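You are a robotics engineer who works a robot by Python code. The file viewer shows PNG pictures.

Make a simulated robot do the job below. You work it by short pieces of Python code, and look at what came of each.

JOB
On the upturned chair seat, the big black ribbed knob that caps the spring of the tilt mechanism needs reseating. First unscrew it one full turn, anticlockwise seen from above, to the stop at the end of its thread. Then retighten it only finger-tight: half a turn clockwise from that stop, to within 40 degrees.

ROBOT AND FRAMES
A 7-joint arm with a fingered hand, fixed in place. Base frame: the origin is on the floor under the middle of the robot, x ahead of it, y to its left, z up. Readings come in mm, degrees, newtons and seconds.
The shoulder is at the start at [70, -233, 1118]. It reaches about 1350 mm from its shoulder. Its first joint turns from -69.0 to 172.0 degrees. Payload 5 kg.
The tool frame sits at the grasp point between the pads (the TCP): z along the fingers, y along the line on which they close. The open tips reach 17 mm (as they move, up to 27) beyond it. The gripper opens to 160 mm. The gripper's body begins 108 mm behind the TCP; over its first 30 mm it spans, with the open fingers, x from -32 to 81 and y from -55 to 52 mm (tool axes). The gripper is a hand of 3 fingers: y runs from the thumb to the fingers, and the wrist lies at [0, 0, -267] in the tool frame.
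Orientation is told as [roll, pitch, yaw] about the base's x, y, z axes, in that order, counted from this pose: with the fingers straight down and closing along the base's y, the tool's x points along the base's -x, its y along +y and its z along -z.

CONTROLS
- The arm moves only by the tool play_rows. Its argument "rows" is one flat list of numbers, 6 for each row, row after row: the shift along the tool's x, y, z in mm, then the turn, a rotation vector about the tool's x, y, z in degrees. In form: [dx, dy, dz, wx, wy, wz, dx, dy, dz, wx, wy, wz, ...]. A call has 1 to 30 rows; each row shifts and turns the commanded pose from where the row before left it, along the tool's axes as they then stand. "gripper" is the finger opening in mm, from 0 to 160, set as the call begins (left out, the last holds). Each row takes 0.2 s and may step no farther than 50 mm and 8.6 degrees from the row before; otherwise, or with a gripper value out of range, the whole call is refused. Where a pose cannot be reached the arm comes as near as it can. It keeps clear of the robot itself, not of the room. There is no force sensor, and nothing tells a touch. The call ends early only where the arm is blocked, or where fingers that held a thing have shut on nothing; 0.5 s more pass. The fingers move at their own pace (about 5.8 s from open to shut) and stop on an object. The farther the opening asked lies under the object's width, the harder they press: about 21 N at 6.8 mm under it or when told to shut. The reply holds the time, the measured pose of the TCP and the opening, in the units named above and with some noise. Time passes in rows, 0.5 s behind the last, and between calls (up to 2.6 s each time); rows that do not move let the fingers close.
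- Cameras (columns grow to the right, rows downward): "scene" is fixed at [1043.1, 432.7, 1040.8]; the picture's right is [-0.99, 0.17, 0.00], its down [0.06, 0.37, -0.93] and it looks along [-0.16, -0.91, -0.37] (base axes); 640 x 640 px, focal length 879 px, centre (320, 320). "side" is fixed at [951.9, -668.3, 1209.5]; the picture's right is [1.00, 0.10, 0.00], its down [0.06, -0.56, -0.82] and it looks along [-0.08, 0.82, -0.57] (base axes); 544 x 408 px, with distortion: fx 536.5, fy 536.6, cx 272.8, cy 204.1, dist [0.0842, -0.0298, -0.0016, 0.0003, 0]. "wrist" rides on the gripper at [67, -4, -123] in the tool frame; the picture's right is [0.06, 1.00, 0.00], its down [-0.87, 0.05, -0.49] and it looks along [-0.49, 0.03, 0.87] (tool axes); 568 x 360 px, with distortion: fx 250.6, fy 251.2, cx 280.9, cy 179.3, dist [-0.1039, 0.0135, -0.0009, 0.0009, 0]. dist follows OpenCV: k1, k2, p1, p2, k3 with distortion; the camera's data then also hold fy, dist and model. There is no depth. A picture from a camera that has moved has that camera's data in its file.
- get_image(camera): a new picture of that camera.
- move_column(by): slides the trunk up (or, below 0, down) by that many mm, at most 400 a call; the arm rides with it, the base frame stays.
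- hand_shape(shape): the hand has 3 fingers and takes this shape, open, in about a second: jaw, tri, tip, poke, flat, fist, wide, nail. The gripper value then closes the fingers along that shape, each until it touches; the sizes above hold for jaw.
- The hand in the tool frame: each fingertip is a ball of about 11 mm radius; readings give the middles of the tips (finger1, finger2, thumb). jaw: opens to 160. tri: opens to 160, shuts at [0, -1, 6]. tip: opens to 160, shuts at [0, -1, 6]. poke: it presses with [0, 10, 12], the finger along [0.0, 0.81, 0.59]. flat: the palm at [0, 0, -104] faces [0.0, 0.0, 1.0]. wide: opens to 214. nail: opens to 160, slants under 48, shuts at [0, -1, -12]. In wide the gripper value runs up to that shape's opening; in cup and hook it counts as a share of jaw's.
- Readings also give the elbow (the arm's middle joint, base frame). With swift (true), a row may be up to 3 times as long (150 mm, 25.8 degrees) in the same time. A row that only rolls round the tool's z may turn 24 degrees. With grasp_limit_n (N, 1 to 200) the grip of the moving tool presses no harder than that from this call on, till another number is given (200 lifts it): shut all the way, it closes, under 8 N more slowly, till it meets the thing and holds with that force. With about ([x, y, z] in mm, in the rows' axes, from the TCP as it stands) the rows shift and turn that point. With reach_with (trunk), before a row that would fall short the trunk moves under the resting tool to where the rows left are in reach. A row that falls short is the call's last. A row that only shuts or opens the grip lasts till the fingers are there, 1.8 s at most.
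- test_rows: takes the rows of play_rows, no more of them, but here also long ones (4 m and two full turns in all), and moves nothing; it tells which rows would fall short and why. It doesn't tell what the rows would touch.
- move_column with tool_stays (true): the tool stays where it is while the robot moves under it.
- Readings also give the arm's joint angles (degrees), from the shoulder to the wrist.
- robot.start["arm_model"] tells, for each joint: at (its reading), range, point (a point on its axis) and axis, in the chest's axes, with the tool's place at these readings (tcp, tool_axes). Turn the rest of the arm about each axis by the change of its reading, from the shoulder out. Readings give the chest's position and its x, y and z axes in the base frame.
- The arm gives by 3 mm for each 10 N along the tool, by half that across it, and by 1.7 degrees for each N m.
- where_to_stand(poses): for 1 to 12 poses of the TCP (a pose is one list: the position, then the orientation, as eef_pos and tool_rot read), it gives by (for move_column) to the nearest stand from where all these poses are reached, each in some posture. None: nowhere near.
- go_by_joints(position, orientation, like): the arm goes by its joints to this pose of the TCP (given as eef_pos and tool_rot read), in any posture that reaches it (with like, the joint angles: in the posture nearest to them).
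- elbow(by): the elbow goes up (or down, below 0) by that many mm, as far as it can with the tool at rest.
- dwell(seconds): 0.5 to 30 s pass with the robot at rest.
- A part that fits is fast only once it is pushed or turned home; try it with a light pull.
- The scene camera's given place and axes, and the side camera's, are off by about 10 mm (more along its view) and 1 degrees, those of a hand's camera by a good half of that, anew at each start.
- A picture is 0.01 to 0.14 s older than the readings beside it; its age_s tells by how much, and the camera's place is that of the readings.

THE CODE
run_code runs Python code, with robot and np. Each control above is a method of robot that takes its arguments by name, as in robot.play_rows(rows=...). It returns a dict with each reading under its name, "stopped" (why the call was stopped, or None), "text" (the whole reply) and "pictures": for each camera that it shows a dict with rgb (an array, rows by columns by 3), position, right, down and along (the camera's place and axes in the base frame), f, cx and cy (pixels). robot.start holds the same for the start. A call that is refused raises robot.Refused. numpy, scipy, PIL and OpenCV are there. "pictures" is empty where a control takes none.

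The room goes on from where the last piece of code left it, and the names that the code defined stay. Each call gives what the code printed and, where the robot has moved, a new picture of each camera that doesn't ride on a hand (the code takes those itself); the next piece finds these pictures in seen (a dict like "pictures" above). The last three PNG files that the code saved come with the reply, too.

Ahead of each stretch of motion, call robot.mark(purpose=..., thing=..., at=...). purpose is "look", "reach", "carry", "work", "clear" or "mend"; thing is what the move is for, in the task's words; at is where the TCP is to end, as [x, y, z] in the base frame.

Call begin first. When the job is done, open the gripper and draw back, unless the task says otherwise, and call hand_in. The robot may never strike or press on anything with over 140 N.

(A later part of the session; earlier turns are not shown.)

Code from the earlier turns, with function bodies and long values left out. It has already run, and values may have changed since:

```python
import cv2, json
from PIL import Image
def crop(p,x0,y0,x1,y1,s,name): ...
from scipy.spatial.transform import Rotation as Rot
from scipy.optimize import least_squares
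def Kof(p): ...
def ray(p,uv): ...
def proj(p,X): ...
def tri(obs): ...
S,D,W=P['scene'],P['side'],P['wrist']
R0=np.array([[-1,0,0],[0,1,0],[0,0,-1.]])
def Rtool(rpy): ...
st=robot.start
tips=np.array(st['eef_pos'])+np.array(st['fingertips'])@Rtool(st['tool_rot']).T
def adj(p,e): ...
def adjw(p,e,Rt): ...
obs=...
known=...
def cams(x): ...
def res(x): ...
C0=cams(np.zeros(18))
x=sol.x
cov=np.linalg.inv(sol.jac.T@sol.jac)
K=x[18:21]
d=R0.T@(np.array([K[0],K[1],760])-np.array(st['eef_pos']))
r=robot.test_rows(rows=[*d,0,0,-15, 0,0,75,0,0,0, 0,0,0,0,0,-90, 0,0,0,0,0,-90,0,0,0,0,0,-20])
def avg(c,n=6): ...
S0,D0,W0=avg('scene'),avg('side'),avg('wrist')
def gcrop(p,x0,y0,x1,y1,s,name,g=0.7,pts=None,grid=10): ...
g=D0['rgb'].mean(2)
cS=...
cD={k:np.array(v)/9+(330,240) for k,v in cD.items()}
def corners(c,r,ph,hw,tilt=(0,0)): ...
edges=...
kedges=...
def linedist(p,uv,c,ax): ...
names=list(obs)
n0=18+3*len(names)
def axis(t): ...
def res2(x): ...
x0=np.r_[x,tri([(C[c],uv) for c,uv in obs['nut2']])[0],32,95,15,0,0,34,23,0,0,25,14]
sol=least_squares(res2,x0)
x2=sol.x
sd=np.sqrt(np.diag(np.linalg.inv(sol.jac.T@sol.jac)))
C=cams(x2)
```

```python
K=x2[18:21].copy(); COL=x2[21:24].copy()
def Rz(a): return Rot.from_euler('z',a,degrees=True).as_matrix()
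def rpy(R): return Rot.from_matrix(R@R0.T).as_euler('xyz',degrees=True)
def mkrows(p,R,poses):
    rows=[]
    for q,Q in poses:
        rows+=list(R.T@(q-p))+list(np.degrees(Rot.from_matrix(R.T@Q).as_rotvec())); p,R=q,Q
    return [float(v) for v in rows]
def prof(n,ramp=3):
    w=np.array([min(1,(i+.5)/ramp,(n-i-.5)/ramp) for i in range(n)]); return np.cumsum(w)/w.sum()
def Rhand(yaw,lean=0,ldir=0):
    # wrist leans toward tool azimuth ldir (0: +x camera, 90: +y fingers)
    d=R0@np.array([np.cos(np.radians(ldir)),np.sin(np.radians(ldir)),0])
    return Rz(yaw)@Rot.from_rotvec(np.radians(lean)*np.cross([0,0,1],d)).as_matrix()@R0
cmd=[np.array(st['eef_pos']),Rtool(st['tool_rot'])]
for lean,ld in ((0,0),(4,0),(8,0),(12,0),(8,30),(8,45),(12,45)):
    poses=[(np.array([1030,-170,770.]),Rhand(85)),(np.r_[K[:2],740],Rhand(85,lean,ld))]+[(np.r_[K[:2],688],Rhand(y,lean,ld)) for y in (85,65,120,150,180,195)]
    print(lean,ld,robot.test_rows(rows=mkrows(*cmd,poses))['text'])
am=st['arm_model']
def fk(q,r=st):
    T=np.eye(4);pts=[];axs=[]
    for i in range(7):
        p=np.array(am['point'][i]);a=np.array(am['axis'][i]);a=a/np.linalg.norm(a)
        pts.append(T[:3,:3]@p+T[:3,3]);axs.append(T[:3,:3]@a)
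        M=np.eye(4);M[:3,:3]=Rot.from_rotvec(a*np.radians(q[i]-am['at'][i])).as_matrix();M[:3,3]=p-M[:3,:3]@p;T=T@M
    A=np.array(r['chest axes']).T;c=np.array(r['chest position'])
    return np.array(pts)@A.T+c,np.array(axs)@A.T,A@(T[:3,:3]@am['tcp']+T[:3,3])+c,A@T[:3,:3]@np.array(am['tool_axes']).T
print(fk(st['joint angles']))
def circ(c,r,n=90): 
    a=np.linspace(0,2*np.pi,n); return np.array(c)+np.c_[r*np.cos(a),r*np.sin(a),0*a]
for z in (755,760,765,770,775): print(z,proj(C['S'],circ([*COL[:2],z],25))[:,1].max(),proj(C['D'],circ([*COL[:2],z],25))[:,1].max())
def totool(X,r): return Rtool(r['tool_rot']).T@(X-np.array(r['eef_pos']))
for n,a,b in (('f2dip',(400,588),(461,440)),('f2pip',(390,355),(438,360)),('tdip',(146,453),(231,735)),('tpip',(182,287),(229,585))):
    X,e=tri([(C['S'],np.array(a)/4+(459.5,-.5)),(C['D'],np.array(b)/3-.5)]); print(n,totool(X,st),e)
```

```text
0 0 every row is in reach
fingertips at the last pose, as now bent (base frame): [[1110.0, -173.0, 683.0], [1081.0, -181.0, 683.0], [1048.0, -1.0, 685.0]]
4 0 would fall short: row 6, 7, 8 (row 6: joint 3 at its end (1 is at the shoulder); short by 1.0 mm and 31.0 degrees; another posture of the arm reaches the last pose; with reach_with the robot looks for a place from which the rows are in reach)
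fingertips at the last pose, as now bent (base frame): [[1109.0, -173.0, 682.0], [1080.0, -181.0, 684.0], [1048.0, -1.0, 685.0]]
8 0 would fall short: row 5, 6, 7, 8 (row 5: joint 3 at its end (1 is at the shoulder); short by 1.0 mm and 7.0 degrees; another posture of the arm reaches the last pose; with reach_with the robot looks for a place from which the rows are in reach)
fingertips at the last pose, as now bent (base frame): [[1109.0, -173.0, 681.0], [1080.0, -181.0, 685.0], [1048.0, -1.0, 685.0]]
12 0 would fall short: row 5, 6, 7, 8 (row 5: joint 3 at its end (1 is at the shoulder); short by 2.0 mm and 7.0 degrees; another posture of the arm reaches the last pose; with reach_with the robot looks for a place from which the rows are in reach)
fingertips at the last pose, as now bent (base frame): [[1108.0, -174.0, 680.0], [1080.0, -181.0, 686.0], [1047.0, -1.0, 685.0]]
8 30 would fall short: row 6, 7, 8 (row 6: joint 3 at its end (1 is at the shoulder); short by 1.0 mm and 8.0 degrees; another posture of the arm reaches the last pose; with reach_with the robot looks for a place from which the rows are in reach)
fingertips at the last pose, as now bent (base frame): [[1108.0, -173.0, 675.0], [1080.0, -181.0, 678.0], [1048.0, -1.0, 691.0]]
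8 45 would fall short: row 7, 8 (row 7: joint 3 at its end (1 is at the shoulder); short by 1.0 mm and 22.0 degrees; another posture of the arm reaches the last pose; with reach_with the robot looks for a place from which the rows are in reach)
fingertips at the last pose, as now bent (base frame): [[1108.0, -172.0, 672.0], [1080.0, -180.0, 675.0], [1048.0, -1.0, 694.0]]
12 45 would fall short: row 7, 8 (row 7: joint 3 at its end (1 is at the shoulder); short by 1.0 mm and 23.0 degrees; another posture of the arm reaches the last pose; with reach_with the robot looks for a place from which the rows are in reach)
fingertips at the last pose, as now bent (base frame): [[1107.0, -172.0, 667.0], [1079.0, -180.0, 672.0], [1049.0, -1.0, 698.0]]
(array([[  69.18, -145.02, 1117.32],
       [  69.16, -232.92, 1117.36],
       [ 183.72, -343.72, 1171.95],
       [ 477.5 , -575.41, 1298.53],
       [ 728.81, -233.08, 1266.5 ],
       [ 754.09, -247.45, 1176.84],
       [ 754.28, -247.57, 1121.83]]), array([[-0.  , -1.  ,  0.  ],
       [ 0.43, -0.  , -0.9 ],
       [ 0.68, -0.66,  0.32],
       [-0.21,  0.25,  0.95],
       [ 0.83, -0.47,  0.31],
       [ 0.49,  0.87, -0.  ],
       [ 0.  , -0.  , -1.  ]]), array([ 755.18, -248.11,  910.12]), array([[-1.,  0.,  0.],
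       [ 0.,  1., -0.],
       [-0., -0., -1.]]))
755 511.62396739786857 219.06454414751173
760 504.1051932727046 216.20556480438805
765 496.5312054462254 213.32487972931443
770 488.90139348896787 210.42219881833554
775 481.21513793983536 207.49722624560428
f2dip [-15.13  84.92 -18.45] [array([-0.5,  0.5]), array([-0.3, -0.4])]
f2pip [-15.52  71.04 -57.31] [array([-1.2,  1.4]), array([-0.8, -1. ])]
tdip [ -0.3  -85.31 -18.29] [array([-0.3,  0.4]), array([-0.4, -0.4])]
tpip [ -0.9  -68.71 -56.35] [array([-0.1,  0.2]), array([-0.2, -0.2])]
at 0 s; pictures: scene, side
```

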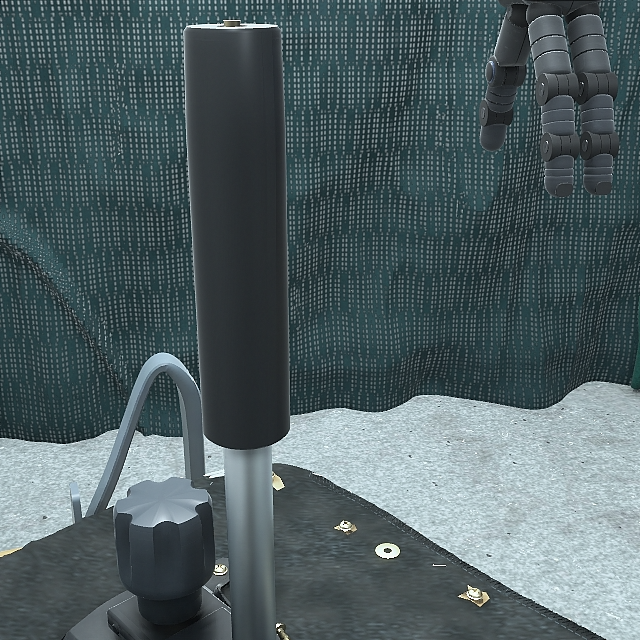

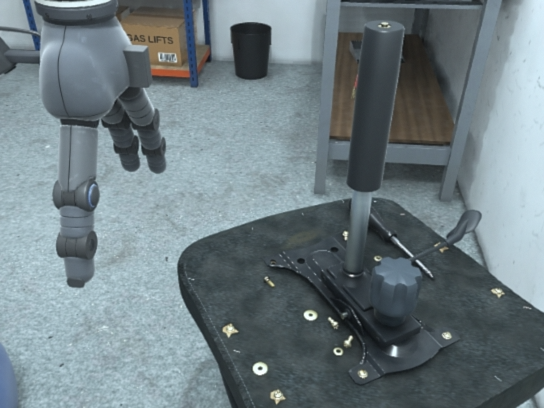

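```python
lo,hi=np.array(am['range']).T
off=np.array(st['eef_pos'])-fk(st['joint angles'])[2]
def ik(p,R,q0,dz=0,j5=None,r=st):
    def f(q):
        _,_,t,A=fk(q,r); e=[t+off+[0,0,dz]-p,300*Rot.from_matrix(A@R.T).as_rotvec(),(q-q0)*.002]
        if j5 is not None: e.append([q[4]-j5])
        return np.concatenate(e)
    s=least_squares(f,np.clip(q0,lo+.1,hi-.1),bounds=(lo,hi)); return s.x,np.linalg.norm(s.fun[:6])
q0=np.array(st['joint angles'])
for dz in (0,-50,-100,-150,-200):
    for j5 in (-84,-70,-55,-40,-20,0):
        q,e=ik(np.r_[K[:2],688],Rhand(130),q0,dz,j5)
        pts,ax,_,_=fk(q); pts=pts+off+[0,0,dz]
        print(dz,q.round(0),round(e,1),'elb',pts[3].round(),'j5',pts[4].round(),ax[4],ax[5])
```

```text
0 [  87.   -9. -135.    9.  -77.   43. -106.] 5.9 elb [ 622. -121. 1061.] j5 [1037.  -34. 1024.] [ 0.29 -0.66  0.69] [0.91 0.41 0.01]
0 [  90.   -7. -141.   17.  -70.   48.  -96.] 0.0 elb [ 628. -143. 1086.] j5 [1033.  -33. 1017.] [ 0.37 -0.55  0.75] [ 0.83  0.55 -0.  ]
0 [  96.   -4. -147.   33.  -56.   50.  -80.] 0.6 elb [ 632. -179. 1141.] j5 [1017.  -46. 1016.] [ 0.49 -0.42  0.76] [0.65 0.76 0.  ]
0 [  98.   -2. -147.   39.  -51.   47.  -76.] 6.7 elb [ 633. -197. 1162.] j5 [1008.  -56. 1018.] [ 0.54 -0.4   0.74] [0.58 0.81 0.02]
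0 [ 100.   -1. -147.   43.  -48.   46.  -72.] 13.3 elb [ 632. -210. 1176.] j5 [1000.  -65. 1019.] [ 0.57 -0.39  0.72] [0.53 0.84 0.04]
0 [ 101.    0. -147.   45.  -45.   44.  -70.] 19.0 elb [ 631. -221. 1186.] j5 [ 994.  -73. 1019.] [ 0.59 -0.39  0.71] [0.5  0.86 0.06]
-50 [  90.  -10. -140.    9.  -79.   49. -107.] 3.8 elb [ 623. -118. 1036.] j5 [1038.  -27. 1017.] [ 0.26 -0.6   0.76] [0.92 0.4  0.01]
-50 [  96.   -5. -140.   24.  -70.   48.  -94.] 0.0 elb [ 631. -162. 1087.] j5 [1031.  -35. 1018.] [ 0.39 -0.54  0.74] [ 0.81  0.59 -0.  ]
-50 [ 100.   -3. -147.   36.  -57.   51.  -80.] 1.3 elb [ 630. -185. 1131.] j5 [1015.  -46. 1014.] [ 0.48 -0.41  0.78] [0.64 0.77 0.  ]
-50 [ 102.   -2. -147.   41.  -52.   49.  -76.] 7.4 elb [ 628. -201. 1149.] j5 [1005.  -55. 1016.] [ 0.52 -0.39  0.76] [0.58 0.81 0.02]
-50 [ 104.   -0. -147.   45.  -49.   47.  -72.] 14.0 elb [ 627. -214. 1163.] j5 [ 998.  -64. 1016.] [ 0.55 -0.38  0.74] [0.53 0.85 0.04]
-50 [ 104.    1. -147.   47.  -46.   46.  -70.] 19.7 elb [ 625. -224. 1171.] j5 [ 992.  -72. 1017.] [ 0.57 -0.38  0.73] [0.5  0.86 0.06]
-100 [  93.  -11. -147.    9.  -81.   57. -107.] 2.5 elb [ 622. -113. 1008.] j5 [1038.  -20. 1006.] [ 0.21 -0.5   0.84] [0.92 0.39 0.01]
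-100 [ 100.   -5. -142.   27.  -70.   51.  -93.] 0.0 elb [ 628. -166. 1076.] j5 [1028.  -33. 1014.] [ 0.38 -0.5   0.78] [ 0.8   0.61 -0.  ]
-100 [ 104.   -3. -147.   38.  -58.   53.  -81.] 2.7 elb [ 625. -188. 1115.] j5 [1012.  -45. 1012.] [ 0.46 -0.4   0.8 ] [0.65 0.76 0.01]
-100 [ 106.   -1. -147.   43.  -54.   51.  -76.] 8.7 elb [ 622. -203. 1132.] j5 [1003.  -54. 1013.] [ 0.49 -0.38  0.78] [0.59 0.81 0.02]
-100 [ 107.   -0. -147.   46.  -50.   49.  -73.] 15.2 elb [ 620. -216. 1146.] j5 [ 995.  -63. 1014.] [ 0.52 -0.37  0.77] [0.54 0.84 0.04]
-100 [ 108.    1. -147.   49.  -47.   48.  -70.] 21.0 elb [ 618. -226. 1154.] j5 [ 989.  -71. 1014.] [ 0.54 -0.37  0.75] [0.5  0.86 0.06]
-150 [  97.  -10. -147.   13.  -82.   58. -106.] 2.7 elb [ 623. -123. 1002.] j5 [1036.  -19. 1004.] [ 0.21 -0.48  0.85] [0.91 0.4  0.01]
-150 [ 103.   -6. -146.   28.  -70.   56.  -92.] 0.0 elb [ 623. -162. 1058.] j5 [1025.  -30. 1008.] [ 0.34 -0.44  0.83] [ 0.79  0.61 -0.  ]
-150 [ 107.   -3. -147.   39.  -60.   54.  -82.] 5.0 elb [ 618. -189. 1095.] j5 [1009.  -43. 1009.] [ 0.42 -0.39  0.82] [0.67 0.75 0.01]
-150 [ 109.   -1. -147.   43.  -56.   53.  -77.] 10.7 elb [ 615. -204. 1112.] j5 [ 999.  -52. 1010.] [ 0.46 -0.38  0.8 ] [0.6  0.8  0.03]
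-150 [ 110.   -0. -147.   47.  -52.   51.  -73.] 17.2 elb [ 612. -217. 1126.] j5 [ 991.  -62. 1010.] [ 0.49 -0.37  0.79] [0.55 0.83 0.05]
-150 [ 111.    1. -147.   50.  -49.   50.  -71.] 22.9 elb [ 609. -227. 1135.] j5 [ 985.  -70. 1010.] [ 0.51 -0.37  0.78] [0.51 0.86 0.07]
-200 [ 102.   -9. -147.   18.  -81.   59. -104.] 5.0 elb [ 620. -134.  998.] j5 [1030.  -20. 1002.] [ 0.21 -0.46  0.86] [0.9  0.43 0.01]
-200 [ 107.   -6. -147.   30.  -71.   58.  -93.] 3.6 elb [ 616. -164. 1041.] j5 [1019.  -29. 1004.] [ 0.31 -0.42  0.85] [0.79 0.61 0.01]
-200 [ 110.   -3. -147.   39.  -62.   56.  -84.] 8.4 elb [ 611. -188. 1073.] j5 [1005.  -42. 1005.] [ 0.38 -0.39  0.84] [0.69 0.72 0.02]
-200 [ 112.   -1. -147.   43.  -58.   55.  -79.] 13.6 elb [ 606. -203. 1090.] j5 [ 995.  -51. 1006.] [ 0.42 -0.38  0.82] [0.62 0.78 0.04]
-200 [ 113.   -0. -147.   47.  -53.   53.  -75.] 20.0 elb [ 602. -217. 1103.] j5 [ 987.  -60. 1006.] [ 0.45 -0.37  0.81] [0.57 0.82 0.06]
-200 [ 114.    1. -147.   50.  -50.   52.  -72.] 25.7 elb [ 599. -227. 1113.] j5 [ 980.  -68. 1006.] [ 0.47 -0.36  0.8 ] [0.52 0.85 0.07]
at 0 s; pictures: none, as the robot has not moved
```

```python
PT=np.array(am['point']);AX=np.array(am['axis']);AX/=np.linalg.norm(AX,axis=1)[:,None];AT=np.array(am['at'])
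def rod(a,t):
    k=np.array([[0,-a[2],a[1]],[a[2],0,-a[0]],[-a[1],a[0],0]]);return np.eye(3)+np.sin(t)*k+(1-np.cos(t))*k@k
def fk(q,r=st):
    R=np.array(r['chest axes']).T;t=np.array(r['chest position'],float);pts=[];axs=[]
    for i in range(7):
        pts.append(R@PT[i]+t);axs.append(R@AX[i]);M=rod(AX[i],np.radians(q[i]-AT[i]));t=t+R@(PT[i]-M@PT[i]);R=R@M
    return np.array(pts),np.array(axs),R@am['tcp']+t,R@np.array(am['tool_axes']).T
def jac(q,r=st):
    pts,ax,t,A=fk(q,r); return np.r_[np.cross(ax,t-pts).T,300*ax.T]*np.pi/180,pts,t,A
def ikn(p,R,q,dz=0,it=60,r=st):
    q=q.copy()
    for _ in range(it):
        J,pts,t,A=jac(q,r); e=np.r_[p-(t+off+[0,0,dz]),300*Rot.from_matrix(R@A.T).as_rotvec()]
        if np.linalg.norm(e)<.05: break
        for _2 in range(3):
            d=J.T@np.linalg.solve(J@J.T+.02*np.eye(6),e)
            bad=((q<=lo)&(d<0))|((q>=hi)&(d>0))
            if not bad.any(): break
            J[:,bad]=0
        q=np.clip(q+d*min(1,15/(abs(d).max()+1e-9)),lo,hi)
    return q,np.linalg.norm(e),pts+off+[0,0,dz]
def dcol(X):
    X=np.atleast_2d(X); rr=np.linalg.norm(X[:,:2]-COL[:2],axis=1); z=X[:,2]
    def cyl(R,z0,z1):
        a=rr-R;b=np.maximum(z0-z,z-z1); return np.hypot(np.maximum(a,0),np.maximum(b,0))+np.minimum(np.maximum(a,b),0)
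    return np.minimum(cyl(25,796,1018),cyl(14.2,600,800))
def armclear(pts):
    s=np.linspace(0,1,30)[:,None]
    return [dcol(pts[i]+s*(pts[i+1]-pts[i])).min().round() for i in (3,4,5)]
rng=np.random.default_rng(0)
for dz in (-100,0,150):
    sols=[]
    for _ in range(150):
        q,e,pts=ikn(np.r_[K[:2],688],Rhand(130),rng.uniform(lo,hi),dz)
        if e<.5 and all(abs(q-s[0]).max()>12 for s in sols): sols.append((q,pts))
    for q,pts in sorted(sols,key=lambda s:s[0][2]): print(dz,q.round(),'elb',pts[3].round(),'j5',pts[4].round(),np.array(armclear(pts)))
```

```text
-100 [ 103.   -4. -147.   35.  -61.   54.  -83.] elb [ 626. -179. 1104.] j5 [1017.  -40. 1011.] [-5. -5. 65.]
-100 [  97.   -7. -142.   19.  -76.   51. -100.] elb [ 627. -143. 1047.] j5 [1036.  -28. 1013.] [-5. -5. 65.]
-100 [  67.   -5.  -22.   41.   48. -115.  109.] elb [ 602. -173.  829.] j5 [999. -47. 915.] [ 9.  9. 65.]
-100 [  78.  -11.  -20.   16.   78. -108.   78.] elb [ 618. -118.  935.] j5 [1030.  -12.  926.] [-20. -12.  65.]
-100 [  63.   -7.   -5.   50.    4. -113.  145.] elb [ 585. -165.  789.] j5 [ 986. -100.  918.] [62. 52. 65.]
-100 [  63.   -9.    3.   49.  -17. -113.  162.] elb [ 586. -155.  794.] j5 [ 992. -125.  918.] [84. 62. 65.]
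-100 [ 86. -14.   4.   3.  78. -85.  75.] elb [ 621. -108. 1007.] j5 [1032.   -7.  962.] [-16.  -8.  65.]
-100 [  67.  -10.   16.   41.  -48. -115. -172.] elb [ 598. -149.  829.] j5 [1015. -155.  915.] [111.  65.  65.]
-100 [ 96.  -9. 144.  18.  77.  52.  38.] elb [ 632. -174. 1041.] j5 [1057. -164. 1013.] [121.  65.  65.]
-100 [101. -12. 147.  30.  67.  52.  26.] elb [ 623. -142. 1087.] j5 [1042. -159. 1013.] [114.  65.  65.]
0 [  96.   -4. -147.   32.  -56.   50.  -81.] elb [ 632. -177. 1139.] j5 [1018.  -45. 1015.] [ 0.  0. 65.]
0 [  91.   -7. -141.   18.  -70.   48.  -96.] elb [ 628. -146. 1089.] j5 [1033.  -34. 1018.] [-0. -2. 65.]
0 [  82.   -3.  -19.    2.  -71.  -71. -144.] elb [ 633. -195. 1066.] j5 [1051. -178.  986.] [135.  65.  65.]
0 [  66.   -9.  -16.   31.   58. -103.   98.] elb [ 593. -140.  919.] j5 [1004.  -30.  934.] [-7. -7. 65.]
0 [  62.   -7.  -15.   39.   43. -105.  112.] elb [ 582. -157.  885.] j5 [992. -49. 930.] [15. 14. 65.]
0 [  59.   -7.   -9.   46.   17. -105.  134.] elb [ 570. -165.  858.] j5 [982. -82. 930.] [48. 41. 65.]
0 [  58.   -7.   -4.   47.   -0. -105.  148.] elb [ 568. -166.  853.] j5 [ 982. -105.  930.] [68. 54. 65.]
0 [  60.   -8.    4.   44.  -28. -105.  172.] elb [ 575. -166.  866.] j5 [ 995. -140.  930.] [98. 64. 65.]
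0 [  70.   -4.    6.   23.  -67.  -97. -151.] elb [ 614. -198.  959.] j5 [1039. -179.  943.] [135.  65.  65.]
0 [  63.   -7.    8.   38.  -46. -105. -172.] elb [ 587. -172.  892.] j5 [1011. -160.  931.] [115.  65.  65.]
0 [ 81. -13.  15.   3.  71. -72.  81.] elb [ 621. -117. 1063.] j5 [1027.  -15.  984.] [-19. -16.  65.]
0 [ 89.  -8. 142.  15.  71.  49.  35.] elb [ 632. -178. 1077.] j5 [1053. -161. 1016.] [118.  65.  65.]
0 [ 95. -12. 147.  30.  59.  49.  20.] elb [ 627. -138. 1132.] j5 [1037. -153. 1016.] [108.  65.  65.]
150 [  72.   -4.  -16.    4.  -46.  -70. -167.] elb [ 617. -190. 1123.] j5 [1019. -163.  987.] [118.  65.  65.]
150 [  66.   -3.  -10.   17.  -44.  -79. -169.] elb [ 600. -201. 1066.] j5 [1013. -163.  972.] [119.  65.  65.]
150 [ 57.  -8.  -5.  33.  15. -90. 135.] elb [ 560. -155.  992.] j5 [978. -83. 955.] [51. 42. 65.]
150 [ 59.  -9.  -5.  29.  27. -88. 124.] elb [ 566. -143. 1007.] j5 [982. -65. 958.] [34. 29. 65.]
150 [ 57.  -6.  -4.  34.  -7. -91. 154.] elb [ 560. -172.  987.] j5 [ 981. -115.  954.] [78. 58. 65.]
150 [ 59.  -5.  -4.  30. -24. -89. 171.] elb [ 570. -186. 1003.] j5 [ 991. -140.  957.] [99. 64. 65.]
150 [ 65. -12.   2.  18.  44. -80. 107.] elb [ 587. -123. 1062.] j5 [995. -41. 971.] [ 7.  6. 65.]
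150 [ 72. -12.  11.   4.  46. -70. 103.] elb [ 608. -129. 1124.] j5 [1001.  -39.  987.] [ 1.  1. 65.]
at 0 s; pictures: none, as the robot has not moved
```

```python
def handpts(op):
    y=op/2+11; L=[]
    def seg(a,b,r,n=6):
        for s in np.linspace(0,1,n): L.append([*(np.array(a)*(1-s)+np.array(b)*s),r])
    for x,sg,r in ((15,1,13),(-15,1,13),(0,-1,15)):
        seg((x,sg*y,10),(x,sg*(y+1),-15),11.5); seg((x,sg*(y+1),-15),(x,sg*(y*.5+27),-55),r); seg((x,sg*(y*.5+27),-55),(x,sg*38,-108),r)
    nf=len(L)
    for z in (-108,-125,-145):
        for x in np.linspace(-33,33,7):
            for yy in np.linspace(-55,54,9): L.append([x,yy,z,0])
    for z in (-110,-135,-160):
        for x in (60,80,100):
            for yy in (-30,0,25): L.append([x,yy,z,0])
    seg((0,0,-150),(0,0,-267),42,8)
    return np.array(L),nf
HP,nf=handpts(84)
def hclear(p,R,HP=HP):
    d=dcol(p+HP[:,:3]@R.T)-HP[:,3]; return d[:nf].min(),d[nf:].min()
def Rlean(az,L,tw):
    # wrist leans toward azimuth az by L; camera points tw degrees anticlockwise of the lean
    d=np.array([np.cos(np.radians(az)),np.sin(np.radians(az)),0])
    return Rot.from_rotvec(np.radians(L)*np.cross([0,0,1],d)).as_matrix()@Rz(az-180+tw)@R0
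G=np.r_[K[:2],682]
for L in (20,25,30,40,55):
    print('L',L)
    q=np.array([103,5,-130,50,-70,50,0.])
    for az in range(190,320,10):
        R=Rlean(az,L,0); p=G-8*R[:,2]
        out=[]
        for j3 in (-147,-100):
            q1=q.copy();q1[2]=j3
            qq,e,pts=ikn(p,R,q1,-100); out.append((qq.round().astype(int).tolist(),round(e),int(min(armclear(pts)[:2]))))
        q=qq
        print(az,[tuple(int(v) for v in hclear(p,Rlean(az,L,tw))) for tw in (0,15,30,45,60)],out)
```

```text
4, 70), (67, 68), (63, 57), (49, 46)] [([98, 2, -133, 26, -65, 60, -65], 0, 96), ([96, 0, -133, 21, -70, 61, -70], 0, 92)]
290 [(50, 69), (64, 72), (67, 66), (54, 53), (41, 44)] [([96, -2, -147, 21, -58, 75, -70], 0, 83), ([98, -1, -146, 24, -55, 73, -66], 0, 88)]
300 [(60, 72), (71, 71), (58, 61), (45, 49), (32, 44)] [([99, -1, -147, 26, -53, 75, -72], 27, 99), ([101, 2, -147, 33, -43, 73, -63], 25, 74)]
310 [(69, 73), (62, 67), (49, 55), (36, 46), (24, 44)] [([102, 2, -147, 36, -40, 73, -69], 47, 66), ([97, -3, -147, 21, -63, 78, -91], 41, 74)]
L 25
190 [(0, 1), (1, -5), (0, -2), (4, 10), (13, 17)] [([105, 18, -120, 71, -52, 3, 47], 0, 86), ([96, 21, -101, 68, -64, -7, 37], 0, 86)]
200 [(4, 7), (3, 1), (4, 10), (11, 22), (21, 28)] [([106, 19, -123, 71, -47, 8, 38], 0, 100), ([96, 23, -101, 69, -61, -3, 27], 0, 100)]
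210 [(8, 11), (5, 11), (9, 22), (17, 34), (29, 38)] [([106, 20, -123, 71, -45, 12, 28], 0, 114), ([96, 24, -101, 68, -59, 2, 16], 0, 114)]
220 [(8, 18), (8, 23), (14, 35), (24, 44), (38, 47)] [([105, 21, -123, 69, -43, 17, 17], 0, 126), ([96, 24, -102, 65, -58, 7, 5], 0, 126)]
230 [(9, 27), (11, 35), (21, 47), (33, 54), (47, 54)] [([105, 21, -123, 66, -42, 23, 6], 0, 138), ([96, 23, -103, 62, -58, 13, -6], 0, 138)]
240 [(10, 36), (18, 47), (29, 57), (42, 61), (56, 57)] [([104, 20, -123, 62, -43, 29, -5], 0, 148), ([96, 22, -104, 58, -59, 20, -17], 0, 148)]
250 [(15, 46), (26, 58), (38, 66), (52, 66), (65, 58)] [([103, 18, -123, 57, -44, 36, -16], 0, 156), ([96, 20, -105, 52, -61, 27, -30], 0, 157)]
260 [(23, 56), (35, 68), (48, 72), (61, 69), (67, 57)] [([102, 16, -124, 51, -48, 43, -29], 0, 154), ([96, 16, -108, 45, -64, 34, -43], 0, 155)]
270 [(32, 66), (44, 75), (57, 76), (70, 69), (59, 56)] [([100, 12, -126, 43, -52, 51, -44], 0, 143), ([96, 10, -114, 34, -68, 44, -58], 0, 142)]
280 [(41, 74), (54, 80), (67, 77), (63, 66), (50, 56)] [([98, 5, -132, 30, -59, 63, -61], 0, 124), ([96, 2, -132, 22, -67, 65, -69], 0, 117)]
290 [(51, 80), (63, 82), (68, 75), (55, 63), (41, 55)] [([95, -1, -147, 19, -54, 79, -67], 0, 107), ([97, 1, -146, 23, -51, 77, -63], 0, 112)]
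300 [(60, 83), (71, 81), (59, 71), (46, 60), (33, 55)] [([97, 0, -147, 24, -48, 81, -70], 27, 121), ([100, 3, -147, 32, -35, 77, -57], 27, 100)]
310 [(69, 83), (63, 78), (50, 66), (37, 57), (25, 55)] [([101, 3, -147, 34, -34, 79, -64], 55, 89), ([97, -1, -147, 23, -53, 83, -82], 50, 102)]
L 30
190 [(0, 1), (0, -2), (0, 5), (4, 17), (13, 22)] [([105, 21, -119, 76, -49, -3, 48], 0, 101), ([95, 24, -100, 74, -61, -13, 38], 0, 101)]
200 [(4, 7), (3, 7), (4, 18), (11, 29), (21, 34)] [([106, 22, -123, 76, -43, 2, 39], 0, 116), ([95, 26, -100, 74, -57, -8, 28], 0, 116)]
210 [(8, 15), (5, 18), (9, 31), (17, 41), (28, 44)] [([106, 23, -123, 75, -40, 8, 29], 0, 131), ([95, 27, -101, 73, -54, -2, 17], 0, 131)]
220 [(8, 24), (8, 31), (13, 44), (24, 52), (37, 53)] [([105, 24, -123, 73, -37, 14, 19], 0, 144), ([95, 27, -101, 70, -53, 5, 6], 0, 144)]
230 [(9, 35), (11, 44), (20, 56), (32, 61), (45, 59)] [([105, 24, -123, 70, -36, 20, 8], 0, 156), ([95, 27, -102, 67, -52, 12, -4], 0, 156)]
240 [(10, 46), (17, 56), (29, 66), (41, 69), (54, 63)] [([104, 23, -123, 66, -37, 28, -3], 0, 167), ([95, 25, -103, 62, -53, 19, -15], 0, 167)]
250 [(16, 56), (26, 68), (38, 75), (50, 74), (63, 65)] [([103, 21, -123, 60, -38, 36, -14], 0, 176), ([95, 23, -105, 56, -55, 28, -27], 0, 176)]
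260 [(23, 66), (35, 77), (47, 81), (60, 77), (68, 65)] [([101, 19, -124, 54, -41, 44, -26], 0, 182), ([96, 19, -108, 48, -58, 36, -40], 0, 182)]
270 [(32, 76), (44, 85), (57, 85), (68, 77), (59, 66)] [([100, 14, -126, 45, -46, 53, -40], 0, 171), ([96, 13, -114, 37, -62, 48, -55], 0, 168)]
280 [(41, 84), (54, 90), (66, 87), (64, 75), (51, 66)] [([98, 8, -131, 32, -53, 66, -56], 0, 151), ([95, 5, -130, 24, -62, 67, -66], 0, 142)]
290 [(51, 90), (63, 92), (68, 85), (56, 73), (43, 66)] [([94, 0, -146, 18, -48, 84, -63], 0, 131), ([95, 2, -145, 21, -45, 81, -60], 0, 136)]
300 [(60, 93), (71, 91), (60, 81), (47, 71), (34, 66)] [([95, 1, -147, 20, -44, 86, -67], 23, 144), ([98, 5, -147, 31, -24, 82, -48], 27, 131)]
310 [(69, 93), (63, 88), (51, 77), (38, 69), (27, 67)] [([99, 4, -147, 31, -23, 84, -55], 57, 119), ([84, 0, -147, 2, 27, 106, -10], 85, 164)]
L 40
190 [(0, 4), (-2, 12), (0, 23), (4, 32), (13, 34)] [([104, 25, -119, 83, -42, -16, 48], 0, 134), ([91, 29, -98, 82, -53, -24, 37], 0, 134)]
200 [(4, 15), (2, 23), (4, 35), (11, 43), (20, 45)] [([105, 26, -123, 84, -34, -9, 39], 0, 149), ([92, 31, -99, 82, -47, -17, 27], 0, 149)]
210 [(8, 28), (6, 36), (9, 48), (16, 55), (27, 55)] [([105, 28, -124, 82, -29, -2, 29], 0, 164), ([92, 32, -100, 81, -43, -9, 17], 0, 164)]
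220 [(9, 40), (8, 49), (13, 61), (22, 66), (34, 64)] [([104, 29, -124, 80, -26, 6, 19], 0, 178), ([93, 33, -101, 78, -41, 0, 7], 0, 178)]
230 [(9, 52), (11, 62), (19, 73), (30, 76), (42, 71)] [([104, 29, -124, 76, -25, 15, 10], 0, 191), ([93, 32, -102, 74, -41, 9, -3], 0, 191)]
240 [(11, 64), (17, 75), (27, 83), (39, 84), (51, 76)] [([102, 28, -123, 71, -24, 25, 0], 0, 203), ([93, 31, -103, 69, -41, 19, -13], 0, 203)]
250 [(17, 76), (25, 86), (36, 92), (48, 90), (59, 80)] [([101, 26, -123, 65, -26, 35, -10], 0, 213), ([94, 28, -105, 62, -43, 29, -24], 0, 213)]
260 [(24, 86), (35, 96), (46, 99), (57, 94), (67, 83)] [([100, 23, -123, 57, -29, 46, -21], 0, 222), ([94, 24, -108, 53, -47, 41, -35], 0, 222)]
270 [(33, 96), (44, 104), (55, 104), (65, 95), (61, 85)] [([98, 19, -124, 47, -34, 57, -33], 0, 224), ([95, 18, -114, 42, -51, 54, -48], 0, 217)]
280 [(43, 104), (54, 109), (64, 106), (66, 95), (53, 87)] [([96, 12, -129, 33, -40, 71, -48], 0, 202), ([94, 9, -128, 28, -50, 72, -57], 0, 193)]
290 [(52, 110), (63, 111), (70, 105), (58, 95), (45, 89)] [([91, 3, -143, 14, -34, 91, -52], 0, 181), ([91, 4, -142, 16, -33, 90, -50], 0, 184)]
300 [(61, 113), (72, 111), (61, 102), (50, 93), (38, 89)] [([90, 5, -145, 17, 0, 95, -28], 12, 199), ([91, 6, -145, 19, 0, 93, -28], 11, 200)]
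310 [(70, 113), (64, 108), (53, 98), (41, 91), (31, 90)] [([92, 5, -147, 19, 3, 98, -33], 36, 185), ([91, 4, -147, 17, 0, 100, -35], 37, 184)]
L 55
190 [(0, 28), (-2, 34), (0, 42), (4, 50), (13, 50)] [([101, 29, -120, 91, -27, -33, 43], 0, 177), ([85, 34, -96, 91, -35, -39, 28], 0, 177)]
200 [(4, 40), (2, 50), (4, 58), (11, 65), (20, 61)] [([103, 31, -125, 91, -17, -24, 34], 0, 193), ([87, 37, -100, 90, -28, -28, 19], 0, 193)]
210 [(7, 53), (6, 64), (9, 73), (15, 77), (24, 73)] [([102, 33, -126, 89, -11, -14, 24], 0, 208), ([88, 38, -101, 88, -24, -17, 11], 0, 208)]
220 [(10, 67), (8, 77), (12, 86), (20, 88), (30, 83)] [([102, 34, -126, 85, -8, -2, 16], 0, 223), ([88, 39, -101, 85, -22, -5, 3], 0, 223)]
230 [(10, 80), (11, 90), (17, 98), (26, 98), (37, 92)] [([100, 35, -125, 81, -6, 10, 9], 0, 236), ([88, 39, -102, 80, -22, 7, -4], 0, 236)]
240 [(13, 92), (17, 102), (25, 109), (34, 107), (44, 99)] [([99, 34, -124, 75, -6, 23, 2], 0, 249), ([88, 37, -102, 74, -23, 20, -12], 0, 249)]
250 [(19, 104), (25, 114), (33, 118), (43, 115), (52, 105)] [([97, 32, -122, 67, -7, 36, -5], 0, 260), ([89, 34, -104, 66, -25, 33, -19], 0, 260)]
260 [(27, 115), (34, 123), (43, 125), (51, 120), (60, 110)] [([95, 29, -121, 59, -10, 49, -13], 0, 269), ([90, 30, -107, 57, -28, 47, -27], 0, 269)]
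270 [(36, 124), (44, 131), (52, 130), (60, 123), (65, 115)] [([93, 24, -120, 47, -15, 63, -23], 0, 277), ([91, 23, -112, 45, -31, 62, -37], 0, 277)]
280 [(45, 133), (54, 136), (61, 133), (68, 125), (58, 118)] [([90, 16, -124, 31, -21, 79, -34], 0, 268), ([90, 14, -122, 28, -30, 80, -43], 0, 259)]
290 [(55, 138), (63, 139), (70, 134), (63, 125), (52, 121)] [([82, 4, -129, 2, 0, 102, -21], 10, 264), ([86, 10, -129, 18, 0, 94, -21], 10, 250)]
300 [(64, 141), (72, 139), (65, 132), (55, 125), (45, 122)] [([87, 9, -132, 18, 0, 101, -27], 43, 235), ([87, 9, -132, 18, 0, 101, -27], 43, 235)]
310 [(72, 142), (66, 137), (57, 129), (47, 124), (39, 122)] [([87, 7, -135, 18, 0, 107, -34], 73, 216), ([87, 7, -135, 18, 0, 107, -34], 73, 216)]
at 0 s; pictures: none, as the robot has not moved
```

```python
for L in (18,22):
  for dz in (0,-80,-130,-180):
    for az in (193,240,287,292):
        R=Rlean(az,L,55); p=G-8*R[:,2]; out=[]
        for q1 in ([103,5,-147,60,-40,50,0.],[90,5,-110,20,-84,50,-40.]):
            qq,e,pts=ikn(p,R,np.array(q1),dz); out.append((qq.round().astype(int).tolist(),round(e),int(min(armclear(pts)[:2]))))
        print(L,dz,az,np.array(hclear(p,R)).round(),out)
print(robot.where_to_stand(poses=[[*(G-8*Rlean(az,22,55)[:,2]),*rpy(Rlean(az,22,55))] for az in (193,240,289)])['text'])
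pts=[((255,0,0),proj(C['S'],np.vstack([circ([*K[:2],z],33.4) for z in (700,690,680,670,660,650)])))]
gcrop(S0,100,465,230,635,6,'a.png',pts=pts)
```

```text
18 0 193 [12. 12.] [([106, 7, -145, 65, -33, 21, 2], 0, 71), ([87, 17, -95, 57, -68, -7, -29], 0, 71)]
18 0 240 [53. 51.] [([104, 9, -147, 58, -23, 37, -44], 0, 121), ([91, 16, -107, 49, -61, 19, -76], 0, 121)]
18 0 287 [48. 44.] [([96, 2, -147, 33, -37, 63, -103], 0, 101), ([96, 2, -147, 33, -37, 63, -103], 0, 101)]
18 0 292 [43. 42.] [([92, -1, -147, 23, -48, 69, -118], 1, 84), ([92, -1, -147, 23, -48, 69, -118], 1, 84)]
18 -80 193 [12. 12.] [([112, 8, -144, 67, -35, 24, 2], 0, 71), ([92, 17, -94, 58, -72, -5, -27], 0, 71)]
18 -80 240 [53. 51.] [([110, 10, -147, 61, -25, 40, -43], 0, 121), ([96, 16, -105, 51, -65, 20, -76], 0, 121)]
18 -80 287 [48. 44.] [([101, 3, -147, 37, -39, 65, -103], 0, 100), ([101, 3, -147, 37, -40, 65, -103], 0, 99)]
18 -80 292 [43. 42.] [([97, -1, -147, 26, -52, 71, -120], 0, 81), ([97, -1, -147, 26, -52, 71, -120], 0, 81)]
18 -130 193 [12. 12.] [([115, 8, -144, 68, -37, 27, 2], 0, 71), ([95, 17, -94, 58, -74, -3, -27], 0, 71)]
18 -130 240 [53. 51.] [([113, 10, -147, 61, -26, 42, -42], 0, 121), ([98, 16, -105, 51, -68, 21, -76], 0, 120)]
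18 -130 287 [48. 44.] [([104, 3, -147, 37, -43, 68, -104], 0, 95), ([104, 3, -147, 37, -43, 68, -105], 0, 95)]
18 -130 292 [43. 42.] [([102, 0, -147, 30, -52, 71, -119], 3, 77), ([102, 0, -147, 30, -52, 71, -119], 3, 77)]
18 -180 193 [12. 12.] [([118, 8, -144, 68, -38, 29, 1], 0, 71), ([98, 17, -94, 58, -77, -1, -27], 0, 71)]
18 -180 240 [53. 51.] [([116, 10, -147, 61, -27, 45, -42], 0, 120), ([101, 16, -105, 50, -71, 23, -76], 0, 118)]
18 -180 287 [48. 44.] [([106, 2, -147, 34, -49, 71, -110], 0, 86), ([106, 1, -147, 34, -50, 71, -110], 0, 86)]
18 -180 292 [43. 42.] [([102, -2, -147, 23, -65, 76, -130], 10, 79), ([106, 1, -147, 33, -52, 73, -117], 12, 67)]
22 0 193 [12. 17.] [([107, 9, -144, 69, -31, 15, 3], 0, 81), ([86, 20, -94, 62, -64, -11, -28], 0, 81)]
22 0 240 [52. 56.] [([105, 12, -147, 61, -18, 34, -42], 0, 136), ([87, 19, -97, 51, -63, 12, -80], 0, 136)]
22 0 287 [49. 52.] [([95, 4, -147, 33, -31, 66, -99], 0, 125), ([95, 4, -147, 33, -32, 66, -99], 0, 124)]
22 0 292 [44. 51.] [([91, 0, -147, 23, -42, 72, -114], 2, 104), ([91, 0, -147, 23, -42, 72, -114], 2, 104)]
22 -80 193 [12. 17.] [([113, 10, -143, 71, -34, 18, 3], 0, 81), ([91, 20, -93, 64, -69, -9, -26], 0, 81)]
22 -80 240 [52. 56.] [([110, 12, -147, 64, -20, 37, -41], 0, 136), ([92, 20, -95, 53, -67, 13, -79], 0, 136)]
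22 -80 287 [49. 52.] [([101, 5, -147, 37, -33, 68, -98], 0, 124), ([101, 5, -147, 37, -33, 68, -99], 0, 124)]
22 -80 292 [44. 51.] [([97, 1, -147, 26, -47, 74, -116], 1, 102), ([97, 1, -147, 26, -47, 74, -116], 1, 102)]
22 -130 193 [12. 17.] [([116, 10, -143, 72, -35, 20, 3], 0, 81), ([94, 20, -93, 64, -72, -7, -25], 0, 81)]
22 -130 240 [52. 56.] [([114, 12, -147, 64, -21, 40, -40], 0, 136), ([95, 20, -96, 53, -69, 16, -78], 0, 136)]
22 -130 287 [49. 52.] [([104, 5, -147, 38, -36, 70, -99], 0, 121), ([104, 4, -147, 38, -36, 70, -100], 0, 120)]
22 -130 292 [44. 51.] [([101, 2, -147, 30, -47, 75, -115], 3, 98), ([100, 0, -147, 27, -51, 76, -119], 3, 103)]
22 -180 193 [12. 17.] [([119, 10, -143, 72, -37, 23, 3], 0, 81), ([97, 20, -92, 63, -74, -5, -25], 0, 81)]
22 -180 240 [52. 56.] [([117, 12, -147, 64, -22, 42, -40], 0, 136), ([99, 19, -98, 53, -70, 19, -77], 0, 136)]
22 -180 287 [49. 52.] [([106, 4, -147, 36, -40, 73, -103], 0, 114), ([106, 4, -147, 36, -41, 73, -103], 0, 114)]
22 -180 292 [44. 51.] [([102, -1, -147, 24, -59, 79, -125], 9, 102), ([105, 2, -147, 33, -46, 76, -113], 11, 88)]
by: None
at 0 s; pictures: scene, side, a.png
```

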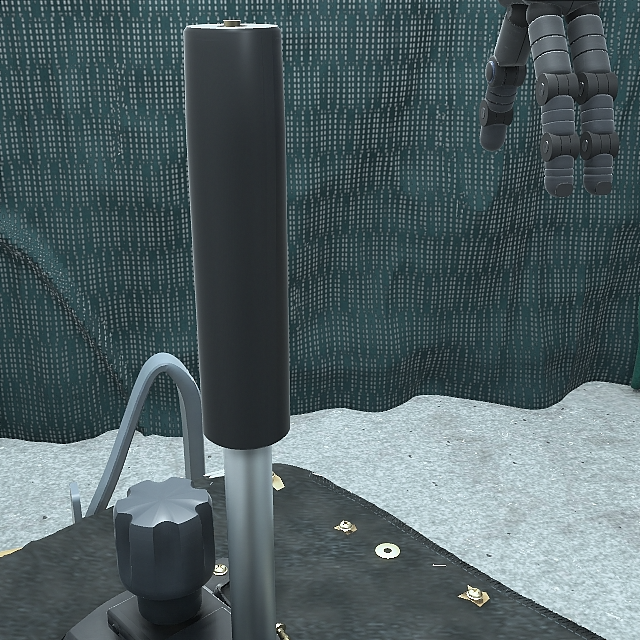

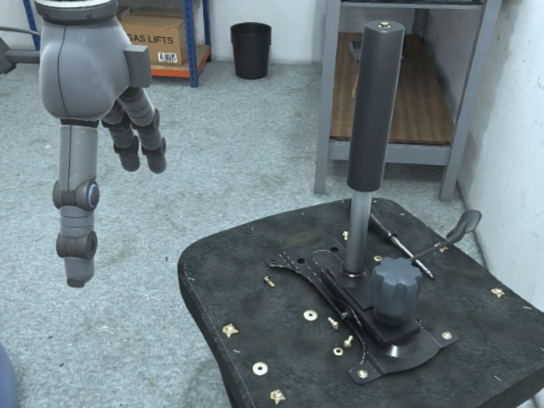

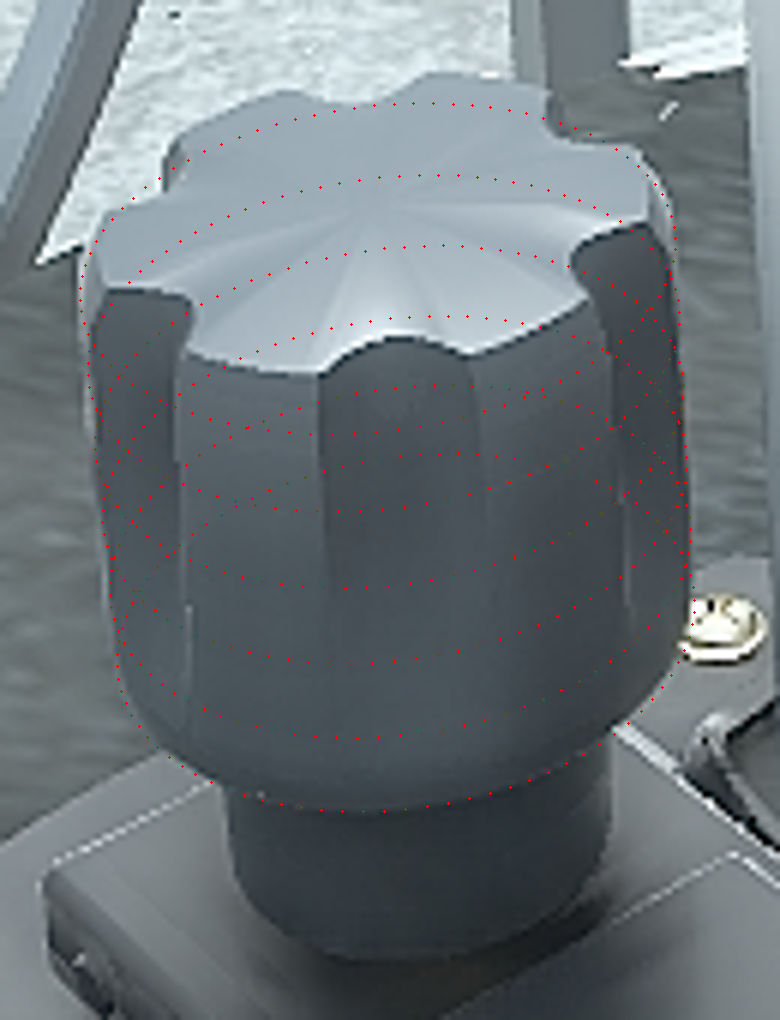

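```python
G=np.r_[K[:2],678]; L,TW=22,55
def gpose(az,dz=0):
    R=Rlean(az,L,TW); return G+[0,0,dz]-10*R[:,2],R
def slerp(Ra,Rb,s): return Ra@Rot.from_rotvec(s*Rot.from_matrix(Ra.T@Rb).as_rotvec()).as_matrix()
pg,Rg=gpose(191)
stage=pg+[-35,-45,75]
ctrl=np.array([960,-235,820.])
path=[((1-s)**2*cmd[0]+2*s*(1-s)*ctrl+s*s*stage,slerp(cmd[1],Rg,s)) for s in prof(17)]
q=np.array(st['joint angles'])
for p,R in path:
    q,e,pts=ikn(p,R,q); print(p.round(),np.array(hclear(p,R,handpts(110)[0])).round(),np.array(armclear(pts)),q.round())
print(robot.test_rows(rows=mkrows(*cmd,path+[gpose(a) for a in (191,215,240,260,275,284,260,225,191,240,284,288,292)]))['text'])
```

```text
[ 764. -253.  903.] [255. 261.] [410. 355. 335.] [ 115.   41. -109.  103.  -84.   18.   59.]
[ 778. -251.  897.] [244. 251.] [398. 344. 324.] [ 115.   40. -110.  102.  -83.   17.   56.]
[ 801. -248.  887.] [228. 235.] [379. 326. 306.] [ 114.   39. -110.   99.  -81.   15.   52.]
[ 827. -244.  875.] [209. 216.] [358. 305. 286.] [ 113.   37. -111.   96.  -80.   13.   46.]
[ 852. -239.  864.] [192. 199.] [338. 286. 266.] [ 112.   35. -112.   94.  -78.   12.   41.]
[ 875. -233.  853.] [175. 183.] [319. 267. 248.] [ 111.   34. -113.   91.  -76.   10.   35.]
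[ 897. -227.  842.] [159. 169.] [301. 249. 232.] [ 110.   33. -114.   89.  -74.    9.   30.]
[ 918. -219.  832.] [144. 154.] [284. 233. 216.] [ 110.   31. -115.   87.  -72.    8.   25.]
[ 938. -211.  822.] [129. 141.] [268. 217. 202.] [ 109.   30. -115.   85.  -69.    7.   20.]
[ 956. -202.  812.] [115. 129.] [252. 202. 188.] [ 108.   29. -116.   83.  -67.    6.   15.]
[ 973. -192.  802.] [103. 117.] [238. 188. 176.] [ 107.   28. -117.   82.  -65.    5.   10.]
[ 989. -181.  793.] [ 92. 106.] [224. 175. 163.] [ 107.   27. -117.   80.  -62.    5.    6.]
[1003. -170.  784.] [80. 95.] [210. 163. 152.] [ 106.   26. -118.   79.  -60.    4.    1.]
[1016. -157.  775.] [71. 84.] [197. 151. 140.] [ 105.   25. -119.   78.  -57.    4.   -3.]
[1026. -147.  768.] [63. 75.] [187. 142. 130.] [ 105.   24. -119.   77.  -55.    3.   -7.]
[1032. -140.  764.] [59. 69.] [181. 137. 124.] [ 104.   23. -120.   76.  -54.    3.   -9.]
[1034. -137.  762.] [57. 67.] [179. 136. 122.] [ 104.   23. -120.   76.  -53.    3.  -10.]
every row is in reach
fingertips at the last pose, as now bent (base frame): [[1065.0, -176.0, 652.0], [1036.0, -171.0, 658.0], [1096.0, -7.0, 713.0]]
at 0 s; pictures: scene, side
```

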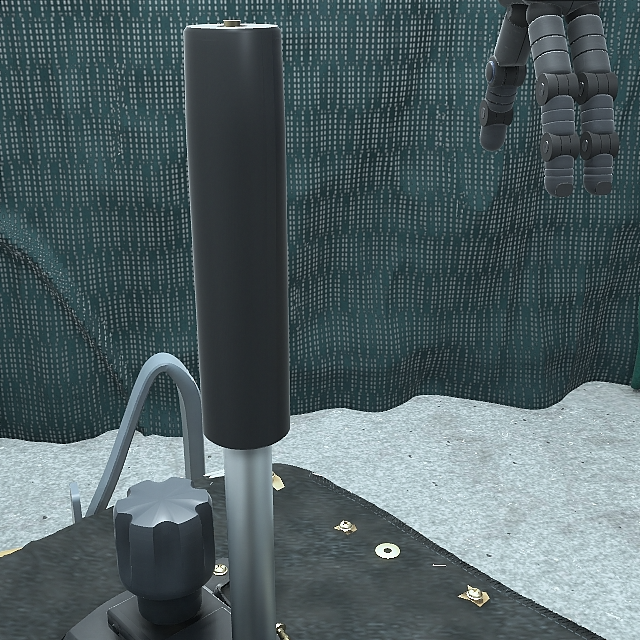

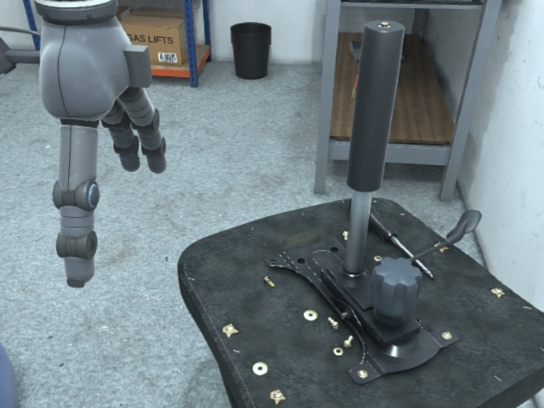

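```python
log=[]
def go(poses,**kw):
    r=robot.play_rows(rows=mkrows(*cmd,poses),**kw)
    cmd[0],cmd[1]=poses[-1]
    e=np.array(r['eef_pos'])-cmd[0]; a=np.degrees(Rot.from_matrix(Rtool(r['tool_rot'])@cmd[1].T).as_rotvec())
    print('t',r['clock'],'stopped',r['stopped'],'pos',r['eef_pos'],'err',e,a,'w',r['grip_width'],'\n  tips',r['fingertips'],'q',r['joint angles'])
    log.append(r); return r
robot.mark(purpose='reach',thing='the big black ribbed knob',at=[float(v) for v in pg])
r1=go(path,gripper=92); print(r1['text'])
S1,D1,W1=avg('scene'),avg('side'),avg('wrist')
gcrop(W1,0,0,568,360,2,'a.png')
gcrop(S1,100,300,340,540,4,'b.png')
gcrop(D1,280,100,480,300,5,'c.png')
```

```text
t 4.2 stopped None pos [1034.2, -136.1, 760.3] err [ 0.59  1.38 -1.97] [-0.    0.01  0.1 ] w 91.5 
  tips [[14.7, 56.0, 5.5], [-14.4, 56.2, 6.5], [0.0, -58.2, 5.2]] q [107.0, 21.5, -125.6, 77.1, -49.2, 5.4, -7.1]
clock: 4.2
eef_pos: [1034.2, -136.1, 760.3]
tool_rot: [-18.3, -12.4, 68.1]
grip_width: 91.5
shape: jaw
fingertips: [[14.7, 56.0, 5.5], [-14.4, 56.2, 6.5], [0.0, -58.2, 5.2]]
joint angles: [107.0, 21.5, -125.6, 77.1, -49.2, 5.4, -7.1]
elbow: [589.8, -414.1, 1254.8]
joints allow a turn about the tool's z of: [200.0, -170.0]
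trunk travel left (down, up): [-508.0, 432.0]
chest position: [6.7, -3.0, 1118.0]
chest axes: [[1.0, 0.0001, -0.0057], [-0.0001, 1.0, 0.0032], [0.0057, -0.0032, 1.0]]
at 4 s; pictures: scene, side, a.png, b.png, c.png
```

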